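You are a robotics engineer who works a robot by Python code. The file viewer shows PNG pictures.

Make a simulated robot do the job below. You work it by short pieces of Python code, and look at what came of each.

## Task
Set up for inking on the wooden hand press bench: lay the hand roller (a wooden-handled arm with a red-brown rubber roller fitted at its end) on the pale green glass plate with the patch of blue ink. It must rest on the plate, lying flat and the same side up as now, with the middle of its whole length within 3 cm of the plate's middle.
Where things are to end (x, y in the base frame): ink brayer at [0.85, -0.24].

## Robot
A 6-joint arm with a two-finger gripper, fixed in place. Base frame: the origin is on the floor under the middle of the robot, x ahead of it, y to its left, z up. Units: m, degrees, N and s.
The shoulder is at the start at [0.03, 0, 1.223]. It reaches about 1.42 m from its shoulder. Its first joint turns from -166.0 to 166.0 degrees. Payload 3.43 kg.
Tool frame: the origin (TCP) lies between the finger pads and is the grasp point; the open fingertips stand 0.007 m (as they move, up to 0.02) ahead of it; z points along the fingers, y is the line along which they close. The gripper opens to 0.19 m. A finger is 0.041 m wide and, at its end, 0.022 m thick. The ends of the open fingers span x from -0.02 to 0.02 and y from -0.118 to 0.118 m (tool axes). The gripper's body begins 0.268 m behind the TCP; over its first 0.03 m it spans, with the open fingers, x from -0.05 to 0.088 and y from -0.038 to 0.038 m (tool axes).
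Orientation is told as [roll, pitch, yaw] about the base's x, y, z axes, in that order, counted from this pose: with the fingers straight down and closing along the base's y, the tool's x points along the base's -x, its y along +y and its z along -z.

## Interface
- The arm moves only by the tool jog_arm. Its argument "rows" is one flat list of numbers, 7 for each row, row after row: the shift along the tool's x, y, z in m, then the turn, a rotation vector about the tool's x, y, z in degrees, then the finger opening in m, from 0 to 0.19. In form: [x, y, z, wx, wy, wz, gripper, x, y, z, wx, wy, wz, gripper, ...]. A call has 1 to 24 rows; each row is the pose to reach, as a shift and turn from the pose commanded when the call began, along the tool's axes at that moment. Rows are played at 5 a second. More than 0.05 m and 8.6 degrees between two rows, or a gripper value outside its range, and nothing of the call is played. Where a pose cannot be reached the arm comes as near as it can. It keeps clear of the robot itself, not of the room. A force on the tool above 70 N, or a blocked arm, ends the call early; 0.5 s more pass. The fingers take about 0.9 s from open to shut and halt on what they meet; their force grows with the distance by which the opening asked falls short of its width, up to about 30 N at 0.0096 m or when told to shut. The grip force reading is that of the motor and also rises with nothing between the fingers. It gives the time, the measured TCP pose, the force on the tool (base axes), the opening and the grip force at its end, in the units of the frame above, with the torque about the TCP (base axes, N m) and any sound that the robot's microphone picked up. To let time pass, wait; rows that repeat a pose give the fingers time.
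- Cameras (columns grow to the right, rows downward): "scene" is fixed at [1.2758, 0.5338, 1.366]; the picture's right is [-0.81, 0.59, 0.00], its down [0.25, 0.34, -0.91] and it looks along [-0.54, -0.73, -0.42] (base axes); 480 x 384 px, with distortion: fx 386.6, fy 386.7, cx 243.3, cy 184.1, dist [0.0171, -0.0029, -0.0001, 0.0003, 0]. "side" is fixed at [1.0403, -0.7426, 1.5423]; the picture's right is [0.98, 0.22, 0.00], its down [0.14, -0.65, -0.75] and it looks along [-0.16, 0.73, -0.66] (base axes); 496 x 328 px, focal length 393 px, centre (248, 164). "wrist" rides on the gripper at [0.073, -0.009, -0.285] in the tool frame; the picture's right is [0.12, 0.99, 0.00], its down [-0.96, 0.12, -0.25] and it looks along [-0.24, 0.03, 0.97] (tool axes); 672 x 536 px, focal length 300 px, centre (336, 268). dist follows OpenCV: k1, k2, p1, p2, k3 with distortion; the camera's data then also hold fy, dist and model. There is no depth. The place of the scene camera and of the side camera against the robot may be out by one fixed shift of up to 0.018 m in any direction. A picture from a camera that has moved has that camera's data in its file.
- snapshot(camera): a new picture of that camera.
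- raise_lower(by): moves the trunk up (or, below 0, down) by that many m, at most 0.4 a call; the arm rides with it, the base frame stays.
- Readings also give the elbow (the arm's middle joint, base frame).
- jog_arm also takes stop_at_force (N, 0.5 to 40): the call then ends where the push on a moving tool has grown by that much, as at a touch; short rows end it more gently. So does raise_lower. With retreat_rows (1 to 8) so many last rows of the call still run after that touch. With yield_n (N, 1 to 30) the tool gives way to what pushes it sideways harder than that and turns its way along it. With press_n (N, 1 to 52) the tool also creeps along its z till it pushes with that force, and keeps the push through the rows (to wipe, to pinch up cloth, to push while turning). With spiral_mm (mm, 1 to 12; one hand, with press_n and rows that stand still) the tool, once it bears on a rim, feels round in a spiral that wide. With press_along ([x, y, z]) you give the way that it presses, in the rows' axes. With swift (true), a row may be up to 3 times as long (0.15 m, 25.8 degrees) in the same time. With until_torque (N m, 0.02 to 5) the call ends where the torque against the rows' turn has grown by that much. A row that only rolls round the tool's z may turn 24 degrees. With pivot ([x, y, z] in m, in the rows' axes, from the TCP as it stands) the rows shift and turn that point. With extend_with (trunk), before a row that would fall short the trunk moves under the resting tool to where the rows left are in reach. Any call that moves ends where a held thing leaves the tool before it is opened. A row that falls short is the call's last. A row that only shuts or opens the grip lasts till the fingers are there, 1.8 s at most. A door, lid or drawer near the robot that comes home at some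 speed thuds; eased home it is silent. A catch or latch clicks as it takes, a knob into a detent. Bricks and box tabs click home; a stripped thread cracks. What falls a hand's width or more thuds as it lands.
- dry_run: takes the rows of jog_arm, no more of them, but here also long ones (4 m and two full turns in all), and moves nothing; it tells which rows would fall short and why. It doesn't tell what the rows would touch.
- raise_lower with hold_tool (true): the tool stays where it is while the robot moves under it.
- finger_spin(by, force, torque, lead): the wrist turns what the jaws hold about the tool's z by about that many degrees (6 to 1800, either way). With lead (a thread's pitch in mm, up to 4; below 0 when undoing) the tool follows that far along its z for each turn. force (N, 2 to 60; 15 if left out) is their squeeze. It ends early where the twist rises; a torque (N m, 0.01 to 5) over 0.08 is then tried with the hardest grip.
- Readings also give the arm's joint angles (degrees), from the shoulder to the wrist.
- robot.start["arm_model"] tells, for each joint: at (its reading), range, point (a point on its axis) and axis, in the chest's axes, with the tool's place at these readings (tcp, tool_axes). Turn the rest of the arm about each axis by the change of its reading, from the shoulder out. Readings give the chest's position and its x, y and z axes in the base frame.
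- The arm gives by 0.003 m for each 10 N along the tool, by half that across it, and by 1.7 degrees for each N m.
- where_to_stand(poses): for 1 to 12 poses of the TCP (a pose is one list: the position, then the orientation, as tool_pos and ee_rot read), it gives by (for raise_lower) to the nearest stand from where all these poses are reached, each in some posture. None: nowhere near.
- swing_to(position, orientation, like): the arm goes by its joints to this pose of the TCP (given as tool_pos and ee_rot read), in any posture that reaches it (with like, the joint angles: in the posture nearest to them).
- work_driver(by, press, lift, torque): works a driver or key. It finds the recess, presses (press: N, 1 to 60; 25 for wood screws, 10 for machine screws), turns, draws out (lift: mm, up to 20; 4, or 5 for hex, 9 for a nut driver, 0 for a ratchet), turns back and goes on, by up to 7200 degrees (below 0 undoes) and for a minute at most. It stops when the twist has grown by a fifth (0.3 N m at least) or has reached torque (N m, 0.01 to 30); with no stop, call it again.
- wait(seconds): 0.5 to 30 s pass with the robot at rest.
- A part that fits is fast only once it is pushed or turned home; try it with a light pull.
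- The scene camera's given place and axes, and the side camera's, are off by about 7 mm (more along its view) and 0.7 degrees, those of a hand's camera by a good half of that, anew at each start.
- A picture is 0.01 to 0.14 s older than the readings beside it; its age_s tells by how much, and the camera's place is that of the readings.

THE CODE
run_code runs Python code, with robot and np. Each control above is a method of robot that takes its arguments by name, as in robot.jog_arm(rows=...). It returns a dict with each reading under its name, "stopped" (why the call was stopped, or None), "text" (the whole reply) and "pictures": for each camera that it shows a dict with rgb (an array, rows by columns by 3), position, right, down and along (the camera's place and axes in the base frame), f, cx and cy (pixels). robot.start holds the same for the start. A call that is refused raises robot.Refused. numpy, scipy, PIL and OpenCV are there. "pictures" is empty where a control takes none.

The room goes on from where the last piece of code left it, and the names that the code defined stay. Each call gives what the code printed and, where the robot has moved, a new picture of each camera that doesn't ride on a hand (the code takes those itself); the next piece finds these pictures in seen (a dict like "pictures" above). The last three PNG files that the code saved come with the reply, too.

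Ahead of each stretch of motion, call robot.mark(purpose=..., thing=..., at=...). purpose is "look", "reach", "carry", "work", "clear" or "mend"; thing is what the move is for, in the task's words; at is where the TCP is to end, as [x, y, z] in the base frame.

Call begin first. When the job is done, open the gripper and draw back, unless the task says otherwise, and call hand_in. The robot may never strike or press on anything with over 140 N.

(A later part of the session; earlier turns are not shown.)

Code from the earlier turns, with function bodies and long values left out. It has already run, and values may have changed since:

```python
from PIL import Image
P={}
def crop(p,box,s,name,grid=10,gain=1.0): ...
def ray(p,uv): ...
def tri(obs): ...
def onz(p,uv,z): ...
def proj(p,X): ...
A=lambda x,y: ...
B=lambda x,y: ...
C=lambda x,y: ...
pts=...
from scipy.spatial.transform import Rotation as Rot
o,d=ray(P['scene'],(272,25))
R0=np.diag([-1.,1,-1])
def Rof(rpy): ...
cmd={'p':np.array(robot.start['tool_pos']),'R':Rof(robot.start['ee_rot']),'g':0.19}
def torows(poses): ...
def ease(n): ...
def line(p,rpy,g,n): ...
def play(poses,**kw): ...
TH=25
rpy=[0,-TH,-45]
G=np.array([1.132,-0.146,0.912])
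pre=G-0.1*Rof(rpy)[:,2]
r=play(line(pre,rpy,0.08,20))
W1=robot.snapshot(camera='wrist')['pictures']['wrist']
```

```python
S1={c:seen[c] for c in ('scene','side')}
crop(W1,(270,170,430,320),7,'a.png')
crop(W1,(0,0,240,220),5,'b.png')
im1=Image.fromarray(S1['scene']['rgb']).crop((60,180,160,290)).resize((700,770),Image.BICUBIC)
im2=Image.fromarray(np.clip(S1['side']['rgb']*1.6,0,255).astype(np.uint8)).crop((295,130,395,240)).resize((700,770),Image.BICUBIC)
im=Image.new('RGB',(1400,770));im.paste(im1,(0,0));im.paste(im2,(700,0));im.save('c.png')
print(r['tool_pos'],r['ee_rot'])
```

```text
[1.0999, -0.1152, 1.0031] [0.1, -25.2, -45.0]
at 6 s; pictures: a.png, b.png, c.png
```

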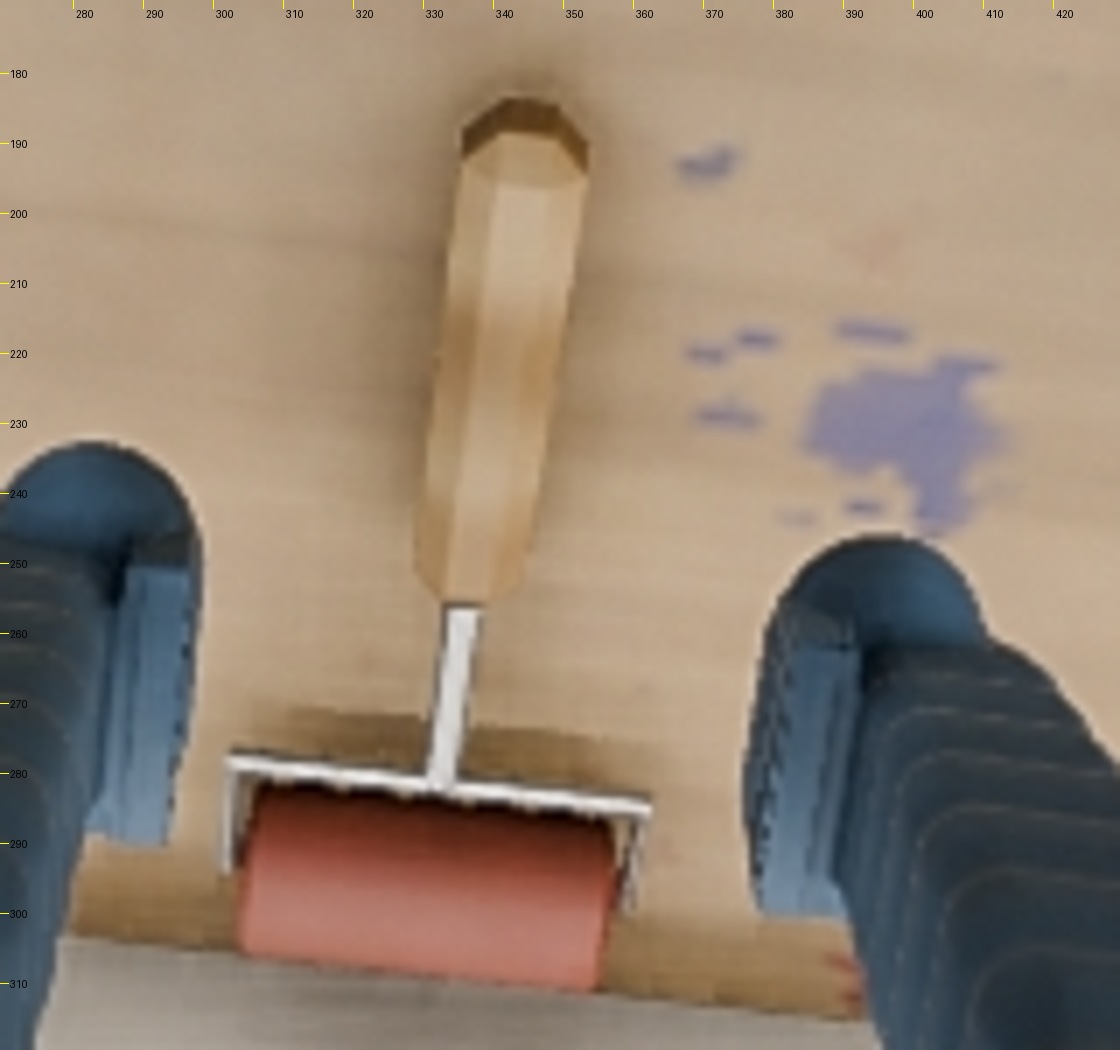

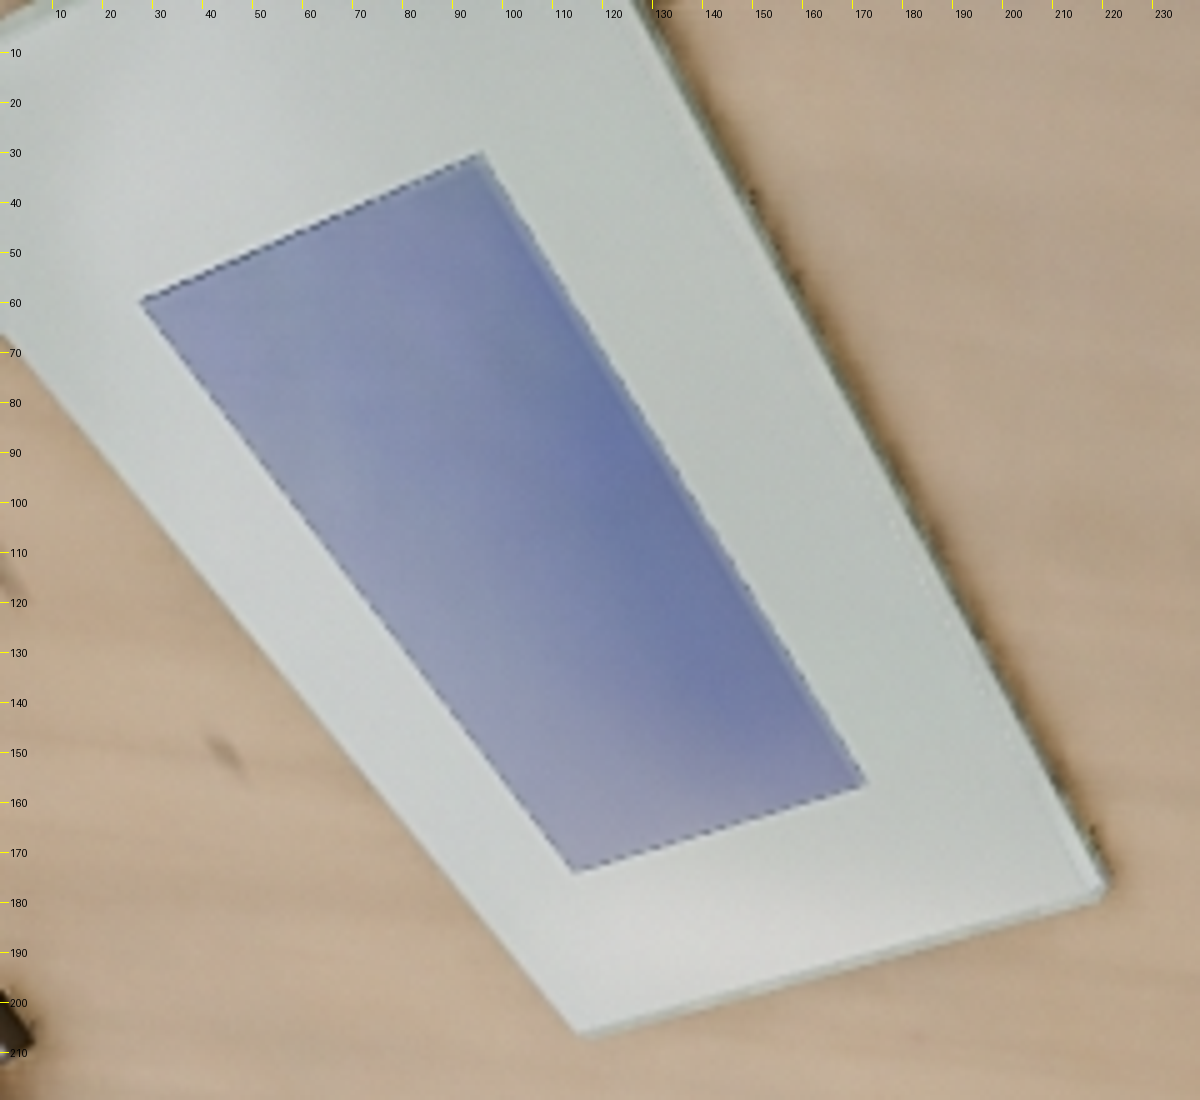

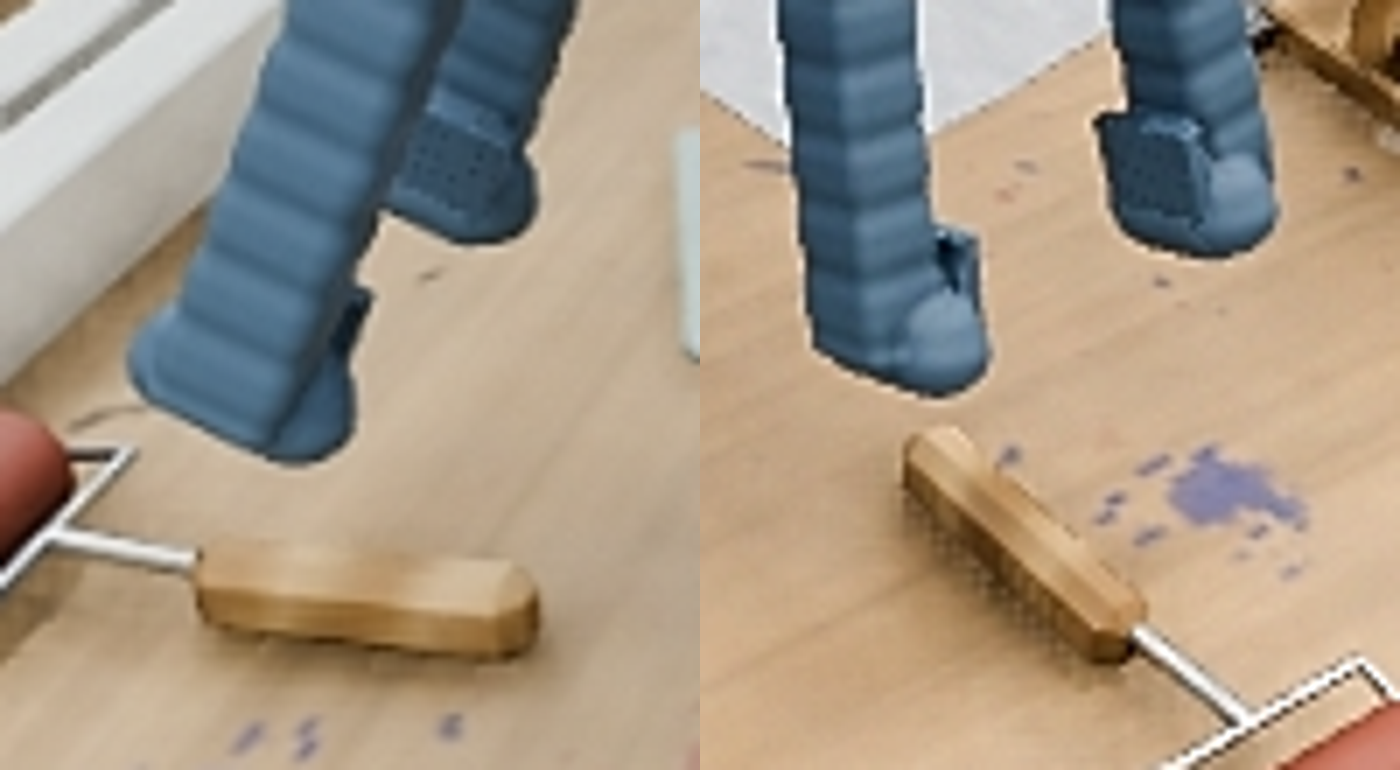

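```python
from scipy.optimize import least_squares
D=lambda x,y:(270+x/7-0.5,170+y/7-0.5)
E=lambda x,y:(x/5-0.5,y/5-0.5)
F=lambda x,y:(60+x/7-0.5,180+y/7-0.5)
H=lambda x,y:(295+(x-700)/7-0.5,130+y/7-0.5)
h2=lambda x,y:(x/2-0.5,y/2-0.5)
s3=lambda x,y:(x/3-0.5,y/3-0.5)
pts['ink1']['w1']=E(483,152);pts['ink2']['w1']=E(139,301);pts['ink3']['w1']=E(575,874);pts['ink4']['w1']=E(867,783)
pts['pl3']['w1']=E(580,1035);pts['pl4']['w1']=E(1100,897)
pts['T']['w1']=D(442,787);pts['frA']['w1']=D(232,763);pts['frB']['w1']=D(645,808)
pts['spot']['w1']=D(708,163);pts['spot2']['w1']=h2(407,489)
pts['paper1']=dict(scene=s3(560,921),side=s3(948,470),wrist=h2(426,815),w1=h2(881,144))
pts['paper2']=dict(scene=s3(899,934),side=s3(802,367),wrist=h2(546,678))
pts['paper3']=dict(side=s3(1092,386),wrist=h2(558,921),w1=h2(1298,147))
pts['paper4']=dict(side=s3(942,298),wrist=h2(693,807))
pts['spot3']=dict(scene=s3(359,1055),side=s3(1100,475),wrist=h2(431,913),w1=h2(1022,319))
pts['spot4']=dict(scene=s3(125,971),side=s3(1212,600),w1=h2(977,460))
pts['bolt']=dict(side=s3(1297,521),w1=h2(1047,533))
pts['paper1'].pop('wrist')
pts['neck']['w1']=D(464,590)
pts['hend']=dict(scene=A(697,523),side=B(932,122),w1=D(525,105))
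cams={'scene':P['scene'],'side':P['side'],'wrist':P['wrist'],'w1':W1}
R1=Rof(r['ee_rot']);p1=np.array(r['tool_pos'])
Rw={'wrist':Rof(robot.start['ee_rot']),'w1':R1}
fing=[('side',-1,-1,H(945,350)),('side',-1,1,H(1232,207)),('scene',1,1,F(305,412)),('scene',-1,1,F(180,360)),('scene',1,-1,F(490,195)),('w1',1,-1,D(97,545)),('w1',1,1,D(877,638))]
names=list(pts)
def adj(c,x):
    p=dict(cams[c])
    if c=='scene': t,w=x[0:3],x[3:6]
    elif c=='side': t,w=x[6:9],x[9:12]
    else: t,w=Rw[c]@x[12:15],Rw[c]@x[15:18]
    Q=Rot.from_rotvec(w).as_matrix()
    p['position']=p['position']+t
    for k in('right','down','along'):p[k]=Q@p[k]
    p['cx']=p['cx']-0.5*(c!='scene');p['cy']=p['cy']-0.5*(c!='scene')
    return p
def res(x):
    cs={c:adj(c,x) for c in cams};out=[]
    X=x[21:].reshape(-1,3)
    for k,Xk in zip(names,X):
        s=2.5 if k in('neck','hend') else (1.0 if k.startswith('pl') else 0.6)
        for c,uv in pts[k].items(): out+=list((proj(cs[c],Xk)-uv)/s)
    for c,sx,sy,uv in fing:
        out+=list((proj(cs[c],p1+R1@np.array([sx*x[18],sy*x[19],x[20]]))-uv)/1.0)
    out+=list(x[0:3]/0.01)+list(x[3:6]/0.008)+list(x[6:9]/0.01)+list(x[9:12]/0.008)+list(x[12:15]/0.003)+list(x[15:18]/0.005)
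    tb=[X[names.index(k)][2] for k in('spot','spot2','spot3','spot4')];out+=list((np.array(tb)-np.mean(tb))/0.0005)
    tb=[X[names.index(k)][2] for k in('ink1','ink2','ink3','ink4')];out+=list((np.array(tb)-np.mean(tb))/0.0005)
    return np.array(out)
x0=np.r_[np.zeros(18),0.012,0.053,0.003,np.concatenate([tri([(cams[c],uv) for c,uv in pts[k].items()])[0] for k in names])]
sol=least_squares(res,x0,loss='soft_l1',x_scale=0.01)
x=sol.x;print('rms',np.sqrt(np.mean(sol.fun**2)),np.abs(sol.fun).max());print(x[:21].reshape(-1,3))
XX=dict(zip(names,x[21:].reshape(-1,3)))
for k in names:print(k,XX[k])
cov=np.linalg.inv(sol.jac.T@sol.jac);sd=np.sqrt(np.diag(cov));print('sd',sd[18:21],sd[21+3*names.index('spot'):][:3])
CS={c:adj(c,x) for c in cams}
```

```text
rms 4.637040079502036 49.40566066050347
[[-0.0085  0.002  -0.006 ]
 [ 0.005  -0.0046  0.0015]
 [-0.0057  0.0036 -0.0079]
 [ 0.0028 -0.0025  0.0012]
 [ 0.0017 -0.0029 -0.0007]
 [ 0.0001 -0.0024  0.0032]
 [ 0.0154  0.0556  0.0024]]
ink1 [ 0.8139 -0.1774  0.8908]
ink2 [ 0.7808 -0.2544  0.8909]
ink3 [ 0.8901 -0.3012  0.8907]
ink4 [ 0.9229 -0.2243  0.8908]
pl1 [ 0.7941 -0.1256  0.8883]
pl2 [ 0.7317 -0.2696  0.8884]
pl3 [ 0.912  -0.3466  0.8891]
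pl4 [ 0.974  -0.2046  0.8872]
T [ 1.1747 -0.1903  0.9049]
frA [ 1.1444 -0.221   0.9051]
frB [ 1.2063 -0.1599  0.9041]
neck [ 1.1424 -0.1581  0.899 ]
spot [ 1.1042 -0.0721  0.8801]
spot2 [ 1.0219 -0.3117  0.8803]
paper1 [1.0401 0.0533 0.8811]
paper2 [0.8875 0.1769 0.8802]
paper3 [1.1636 0.2061 0.8796]
paper4 [1.0085 0.3281 0.8811]
spot3 [1.1671 0.077  0.8801]
spot4 [1.2556 0.0159 0.8802]
bolt [1.3188 0.0366 0.8936]
hend [ 1.0722 -0.0884  0.8925]
sd [0.0009 0.0007 0.0039] [0.0015 0.0014 0.0038]
at 6 s; pictures: none, as the robot has not moved
```

```python
for k in names:
    for c,uv in list(pts[k].items()):
        e=proj(CS[c],XX[k])-uv
        if np.linalg.norm(e)>1.5: print(k,c,e)
        if np.linalg.norm(e)>6: pts[k].pop(c)
for c,sx,sy,uv in fing: print(c,sx,sy,proj(CS[c],p1+R1@np.array([sx*x[18],sy*x[19],x[20]]))-uv)
sol=least_squares(res,x,loss='soft_l1',x_scale=0.01)
x=sol.x;print('rms',np.sqrt(np.mean(sol.fun**2)),np.abs(sol.fun).max());print(x[:21].reshape(-1,3))
XX=dict(zip(names,x[21:].reshape(-1,3)))
for k in names:print(k,XX[k])
CS={c:adj(c,x) for c in cams}
for uv in [D(458,180),D(588,180),D(416,560),D(528,560)]: print('handle side',onz(CS['w1'],uv,0.895))
print('axle',onz(CS['scene'],A(100,543),0.903),onz(CS['side'],B(1152,430),0.903))
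```

```text
spot4 scene [ 6.3446 29.6434]
spot4 side [  0.2314 -20.5004]
spot4 w1 [-0.523   8.5653]
side -1 -1 [-0.2179  0.2777]
side -1 1 [-0.1546  0.6631]
scene 1 1 [-0.9892 -0.6528]
scene -1 1 [ 0.4307 -1.0417]
scene 1 -1 [-0.348   0.1074]
w1 1 -1 [-0.0894 -0.15  ]
w1 1 1 [ 0.4036 -0.6192]
rms 0.4048226289536542 1.7952157870674532
[[-0.0081  0.0018 -0.004 ]
 [ 0.0069 -0.0062  0.0005]
 [-0.0047  0.0039 -0.0078]
 [ 0.0022 -0.001   0.0012]
 [ 0.002  -0.0029 -0.0005]
 [ 0.     -0.0025  0.0028]
 [ 0.0157  0.0556  0.0025]]
ink1 [ 0.8138 -0.1773  0.8905]
ink2 [ 0.7807 -0.2543  0.8906]
ink3 [ 0.8901 -0.3011  0.8904]
ink4 [ 0.9228 -0.2242  0.8904]
pl1 [ 0.7939 -0.1254  0.888 ]
pl2 [ 0.7315 -0.2694  0.8881]
pl3 [ 0.9119 -0.3465  0.8887]
pl4 [ 0.974  -0.2045  0.8868]
T [ 1.1747 -0.1903  0.9046]
frA [ 1.1445 -0.221   0.9047]
frB [ 1.2063 -0.16    0.9037]
neck [ 1.1424 -0.1582  0.8987]
spot [ 1.1042 -0.0721  0.8798]
spot2 [ 1.0219 -0.3116  0.8799]
paper1 [1.04   0.0534 0.8808]
paper2 [0.8873 0.177  0.8798]
paper3 [1.1635 0.2064 0.8791]
paper4 [1.0085 0.3284 0.8804]
spot3 [1.1671 0.077  0.8797]
spot4 [-41.4204 -11.5637   0.8798]
bolt [1.319  0.0369 0.8927]
hend [ 1.0721 -0.0883  0.8921]
handle side [ 1.0738 -0.1043  0.895 ]
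handle side [ 1.0875 -0.0865  0.895 ]
handle side [ 1.132 -0.162  0.895]
handle side [ 1.1453 -0.1443  0.895 ]
axle [ 1.2321 -0.1795  0.903 ] [ 1.1684 -0.2476  0.903 ]
at 6 s; pictures: none, as the robot has not moved
```

```python
TH=22
rpy=[0,-TH,-45]
off=np.array(r['tool_pos'])-cmd['p']
G=np.array([1.1295,-0.1447,0.9085])
L=line(G-off,rpy,0.05,8)
d=robot.dry_run(rows=torows(L))['text'];print(off,d)
if 'every row' in d:
    robot.mark(purpose='reach',thing='hand roller',at=[float(v) for v in G])
    r=play(L)
    W2=robot.snapshot(camera='wrist')['pictures']['wrist']
    crop(W2,(250,130,430,350),5,'a.png')
    s=robot.snapshot(camera='scene')['pictures']['scene'];crop(s,(20,215,160,295),9,'b.png')
    s=robot.snapshot(camera='side')['pictures']['side'];crop(s,(300,165,420,275),8,'c.png',gain=1.6)
```

```text
[-0.0022  0.0009  0.0005] every row is in reach
time: 7.7
tool_pos: [1.1298, -0.1462, 0.9084]
ee_rot: [-0.1, -22.0, -45.1]
wrist_force: [-0.1, -0.1, 0.2]
torque: [0.0, 0.0, 0.01]
grip_width: 0.0508
finger_force: 0.0
joint angles: [2.0, 73.6, 0.0, 28.2, -16.8, 62.7, 49.0]
elbow: [0.5891, -0.0195, 1.3388]
joints allow a turn about the tool's z of: [120.0, -220.0]
trunk travel left (down, up): [-0.2, 0.24]
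chest position: [0.0015, -0.0009, 1.2213]
chest axes: [[1.0, 0.0, -0.001], [0.0, 1.0, 0.0], [0.001, 0.0, 1.0]]
at 8 s; pictures: scene, side, a.png, b.png, c.png
```

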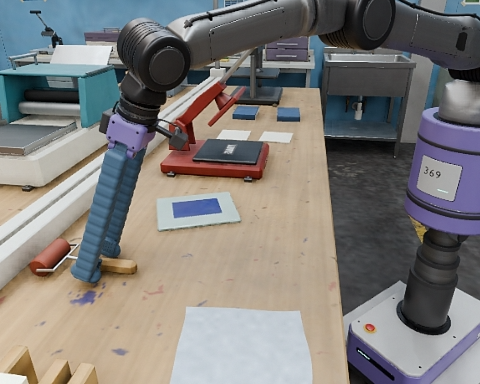

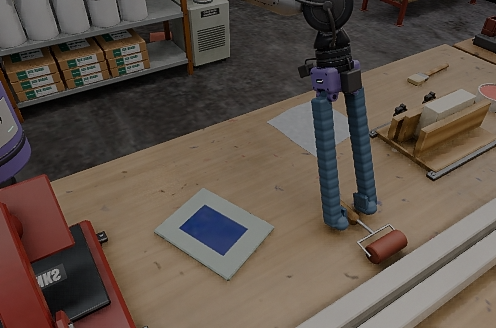

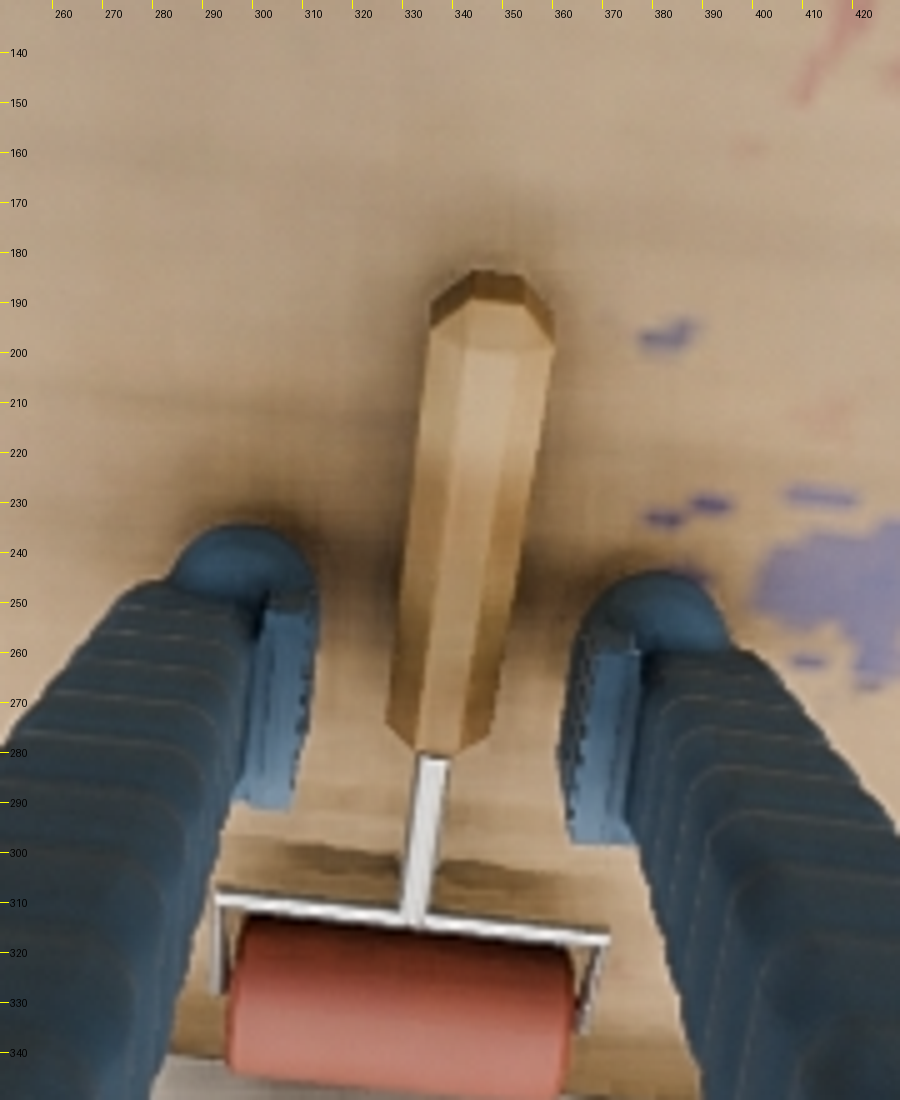

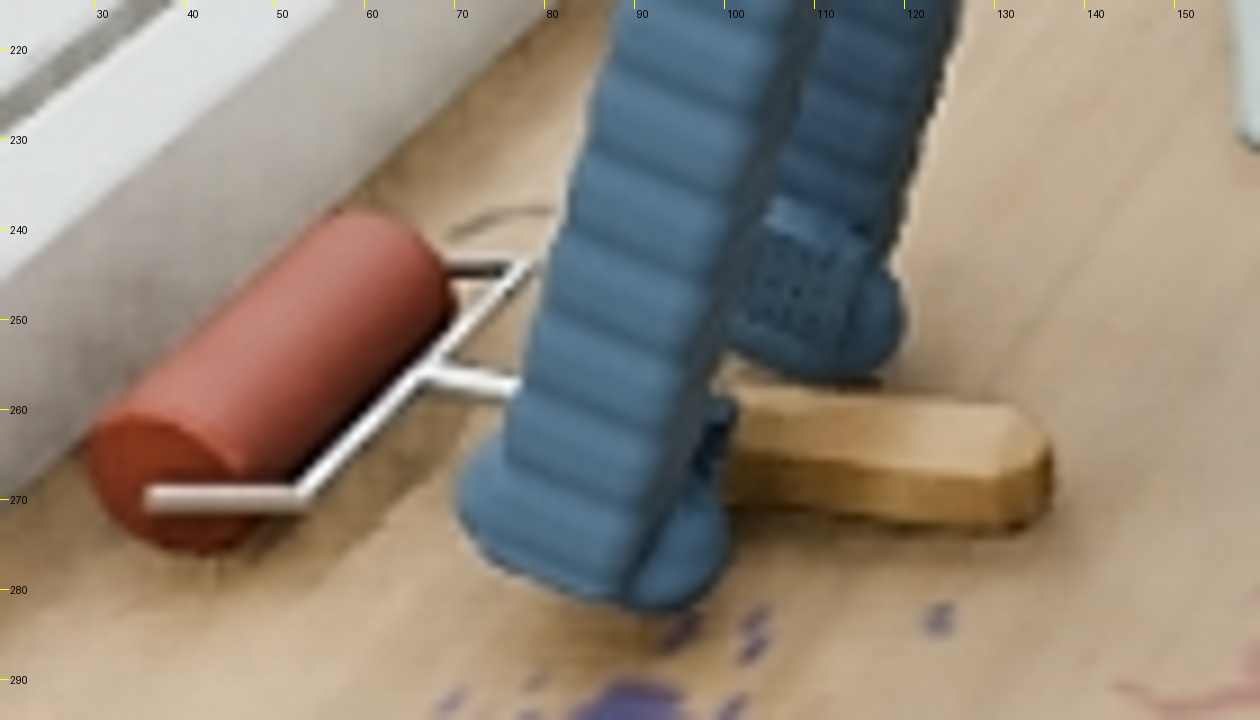

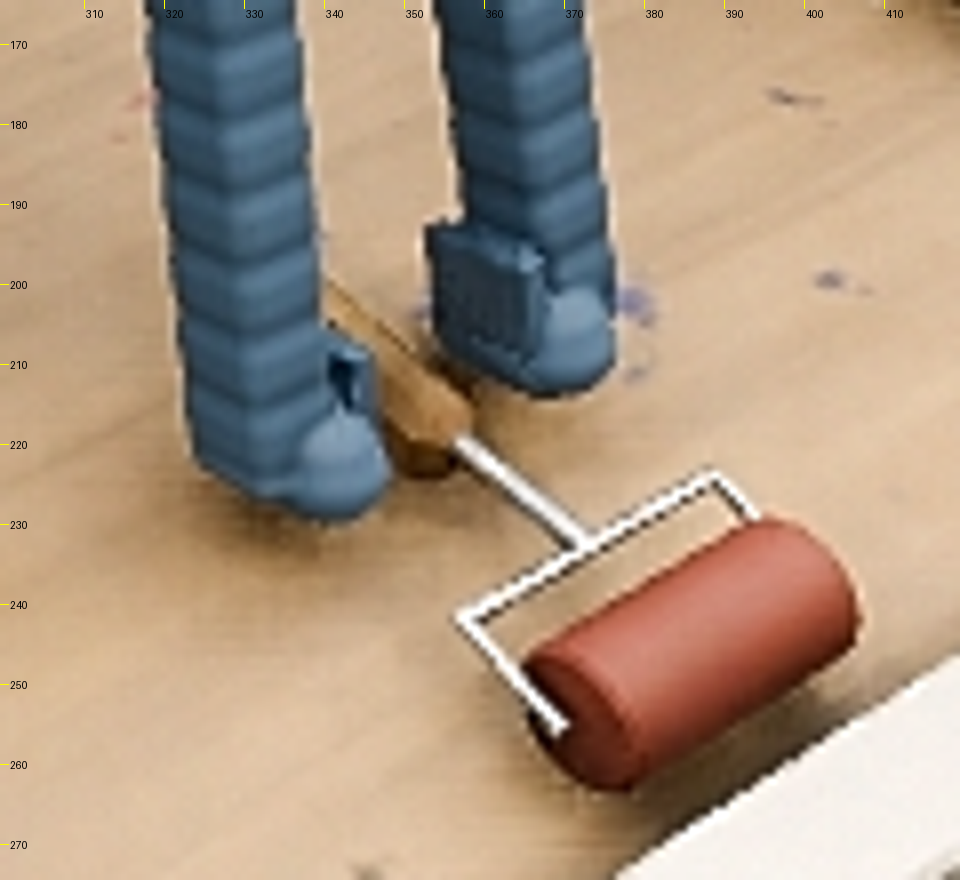

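```python
tgt=cmd['p']+0.0013*cmd['R'][:,1]+np.array([0,0,-0.002])
robot.mark(purpose='reach',thing='hand roller',at=[1.1307,-0.1453,0.9064])
r=play([(tgt,cmd['R'],0.034),(tgt,cmd['R'],0.018),(tgt,cmd['R'],0.0)])
W3=robot.snapshot(camera='wrist')['pictures']['wrist']
crop(W3,(250,150,430,370),5,'a.png')
s=robot.snapshot(camera='scene')['pictures']['scene'];crop(s,(20,215,160,295),9,'b.png')
```

```text
time: 8.9
tool_pos: [1.1311, -0.1449, 0.9058]
ee_rot: [0.0, -21.8, -44.9]
wrist_force: [-2.1, -0.8, 2.5]
mean force: [-1.01, 0.39, 2.29]
torque: [-0.12, -0.01, -0.11]
grip_width: 0.0219
finger_force: 28.6
joint angles: [2.1, 74.1, 0.0, 27.4, -16.6, 63.1, 48.4]
elbow: [0.5899, -0.02, 1.3351]
joints allow a turn about the tool's z of: [120.0, -220.0]
trunk travel left (down, up): [-0.2, 0.24]
chest position: [0.0016, -0.0008, 1.2213]
chest axes: [[1.0, 0.0, -0.0012], [0.0, 1.0, -0.0001], [0.0012, 0.0001, 1.0]]
at 9 s; pictures: scene, side, a.png, b.png
```

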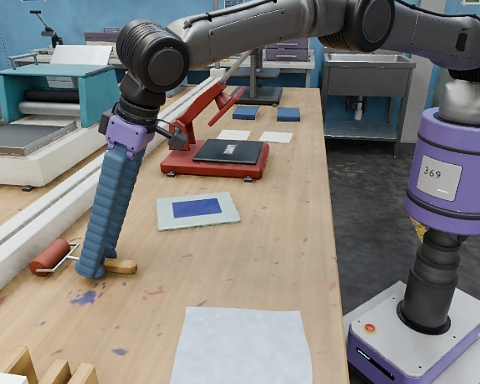

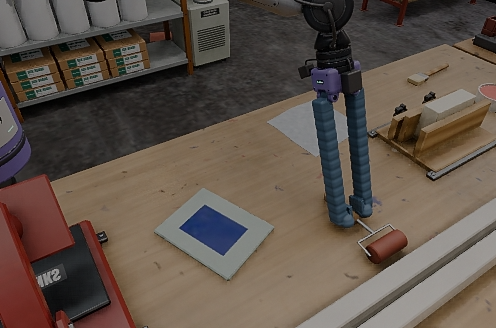

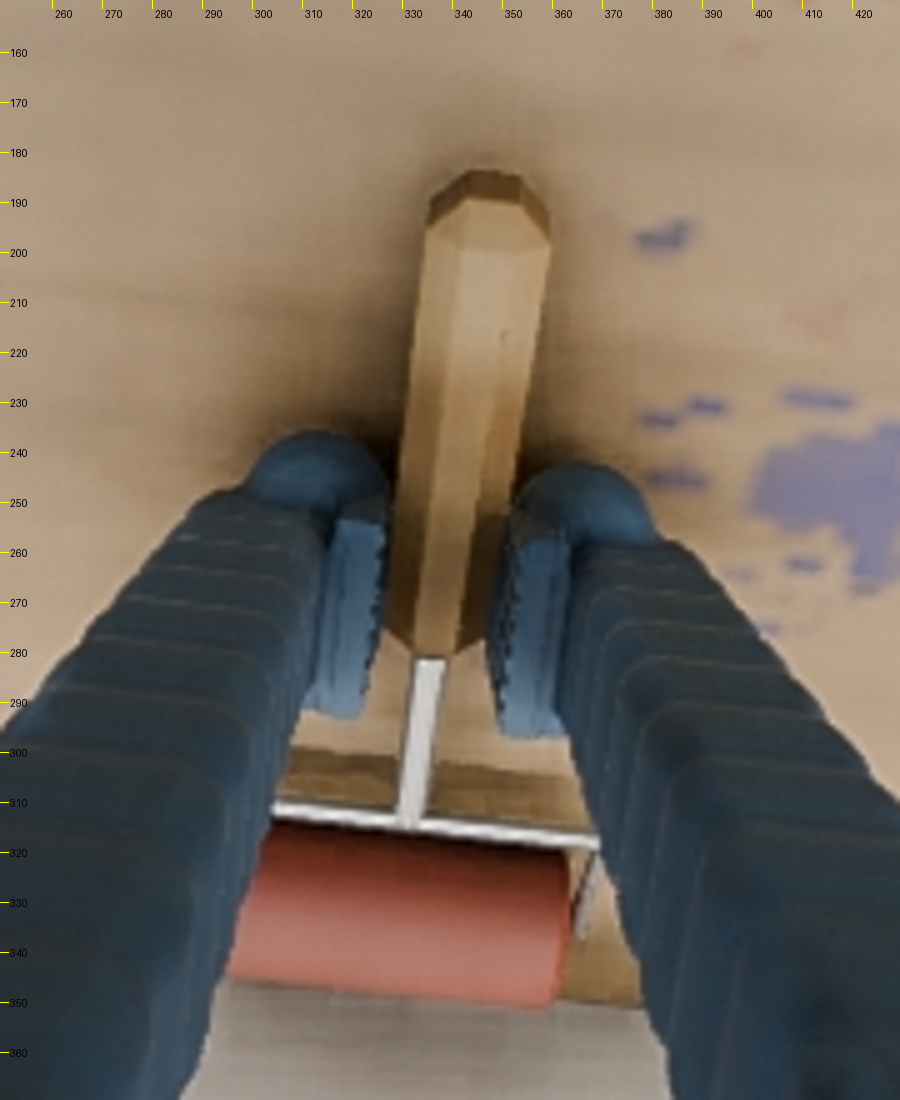

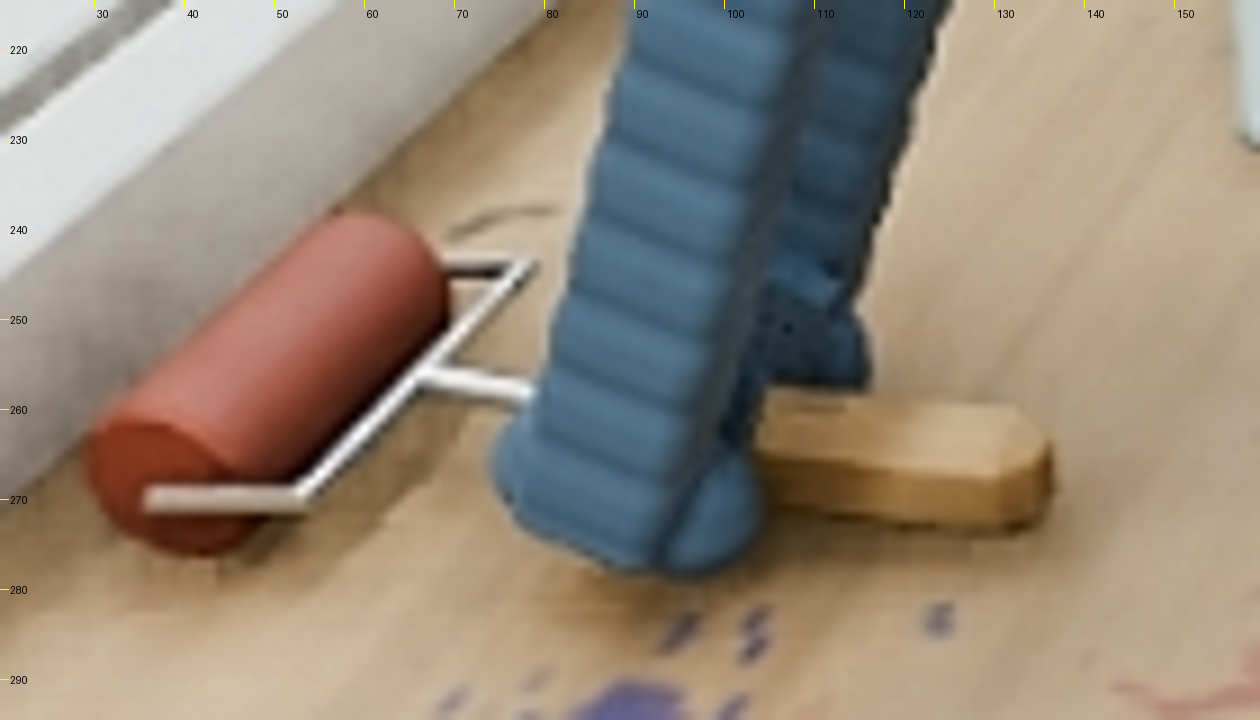

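```python
Pg=np.array(r['tool_pos']);Rg=Rof(r['ee_rot'])
robot.mark(purpose='carry',thing='hand roller',at=[0.842,-0.235,0.916])
p0=cmd['p'].copy()
L=[(p0+np.array([-0.02*s*s,0.0,0.05*s]),cmd['R'],0.0) for s in ease(5)]
d=robot.dry_run(rows=torows(L))['text'];print(d)
if 'every row' in d:
    r=play(L)
    W4=robot.snapshot(camera='wrist')['pictures']['wrist']
    crop(W4,(250,150,430,370),5,'a.png')
    s=robot.snapshot(camera='scene')['pictures']['scene'];crop(s,(20,195,160,285),9,'b.png')
```

```text
every row is in reach
time: 10.4
tool_pos: [1.11, -0.1441, 0.9547]
ee_rot: [0.1, -21.8, -45.0]
wrist_force: [0.0, -0.5, -1.4]
torque: [0.05, 0.03, 0.04]
grip_width: 0.0219
finger_force: 29.0
joint angles: [2.2, 66.8, 0.0, 37.5, -16.7, 60.3, 49.2]
elbow: [0.5734, -0.0216, 1.4043]
joints allow a turn about the tool's z of: [120.0, -220.0]
trunk travel left (down, up): [-0.2, 0.24]
chest position: [0.0016, 0.0005, 1.2215]
chest axes: [[1.0, 0.0, -0.0016], [0.0, 1.0, 0.0], [0.0016, 0.0, 1.0]]
at 10 s; pictures: scene, side, a.png, b.png
```

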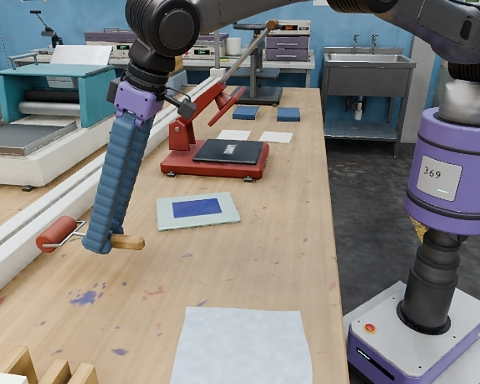

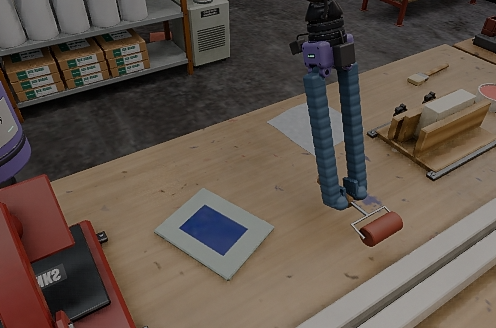

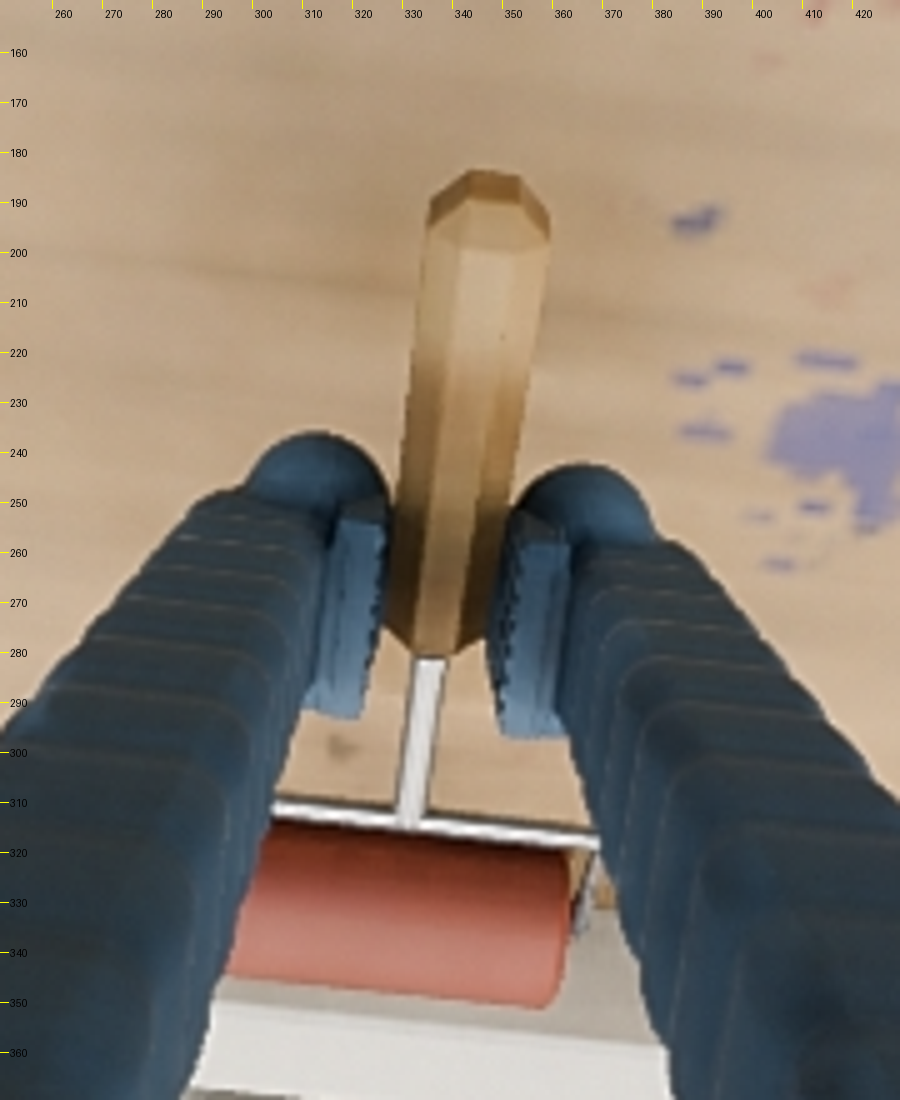

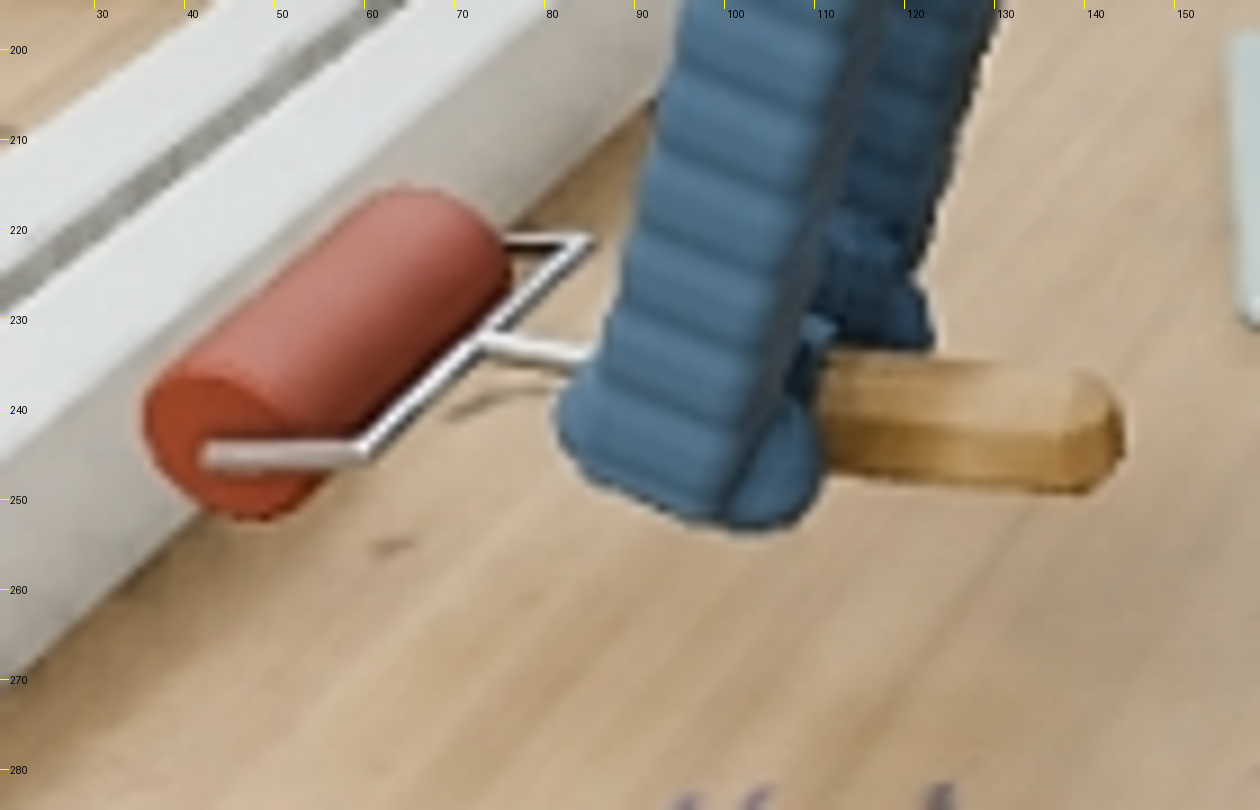

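```python
bed,e=tri([(CS['scene'],(230,149)),(CS['side'],(51,275))]);print('bed',bed,e)
o,dv=ray(CS['scene'],(272,25));n=np.array([1,1,0])/2**.5
knob=o+dv*((bed-o)@n)/(dv@n);print('knob',knob)
ink=np.array([XX['ink%d'%i] for i in (1,2,3,4)]);pl=np.array([XX['pl%d'%i] for i in (1,2,3,4)])
PC=(ink.mean(0)+pl.mean(0))/2
u=(pl[2]+pl[3]-pl[0]-pl[1])/2;print('plate',PC,np.linalg.norm(u),np.linalg.norm(pl[0]+pl[3]-pl[1]-pl[2])/2);u[2]=0;u/=np.linalg.norm(u)
yaw=np.degrees(np.arctan2(u[1],u[0]));print(yaw)
T=PC+(0.008-0.0185)*u;T[2]=0.9155
Rp=Rof([0,-22,yaw]);wr=T-0.415*Rp[:,2];print('TCP',T,'wrist',wr,'to knob',np.linalg.norm(wr-knob))
off=np.array(r['tool_pos'])-cmd['p'];print(off)
L=line(T+[0,0,0.012],[0,-22,yaw],0.0,14)
z0=cmd['p'][2];z1=T[2]+0.012
L=[(np.r_[p[:2],z0+(z1-z0)*s**3],R,g) for (p,R,g),s in zip(L,ease(14))]
print(robot.dry_run(rows=torows(L))['text'])
```

```text
bed [ 0.6149 -0.435   0.9371] [np.float64(0.0036058314216793554), np.float64(0.0036058314216791884)]
knob [ 0.526  -0.346   1.3067]
plate [ 0.8523 -0.2378  0.8892] 0.19644276691045973 0.15596068010853123
-23.43108950933622
TCP [ 0.8427 -0.2337  0.9155] wrist [ 0.7001 -0.1718  1.3003] to knob 0.24635439864193476
[-0.0026  0.0006 -0.0013]
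every row is in reach
at 10 s; pictures: scene, side
```

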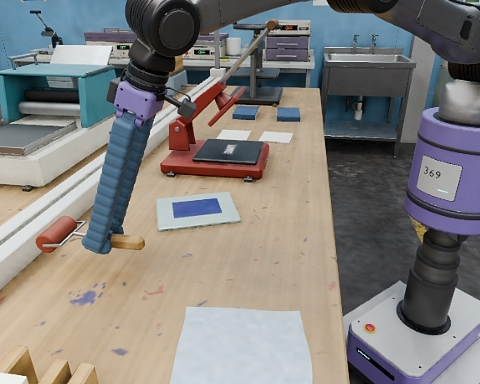

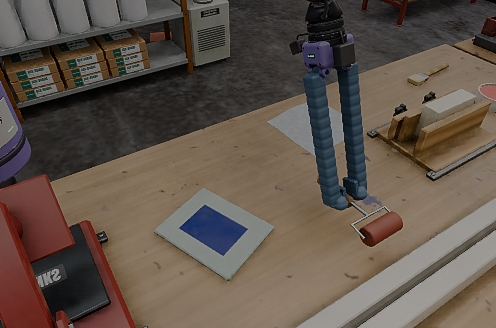

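```python
robot.mark(purpose='carry',thing='hand roller',at=[float(v) for v in T])
r=play(L)
W5=robot.snapshot(camera='wrist')['pictures']['wrist']
crop(W5,(200,120,480,400),4,'a.png')
s=robot.snapshot(camera='scene')['pictures']['scene'];crop(s,(135,165,265,245),10,'b.png')
s=robot.snapshot(camera='side')['pictures']['side'];crop(s,(140,170,290,290),7,'c.png',gain=1.6)
```

```text
time: 13.7
tool_pos: [0.8429, -0.2346, 0.9268]
ee_rot: [0.2, -21.8, -23.8]
wrist_force: [0.2, 0.3, -0.8]
torque: [0.02, 0.12, 0.02]
grip_width: 0.0219
finger_force: 28.7
joint angles: [14.5, 39.7, 0.0, 103.6, -12.3, 15.4, 20.6]
elbow: [0.4165, -0.0987, 1.6332]
joints allow a turn about the tool's z of: [150.0, -190.0]
trunk travel left (down, up): [-0.2, 0.24]
chest position: [0.0011, 0.0005, 1.2216]
chest axes: [[1.0, 0.0, -0.0012], [0.0, 1.0, 0.0], [0.0012, 0.0, 1.0]]
at 14 s; pictures: scene, side, a.png, b.png, c.png
```

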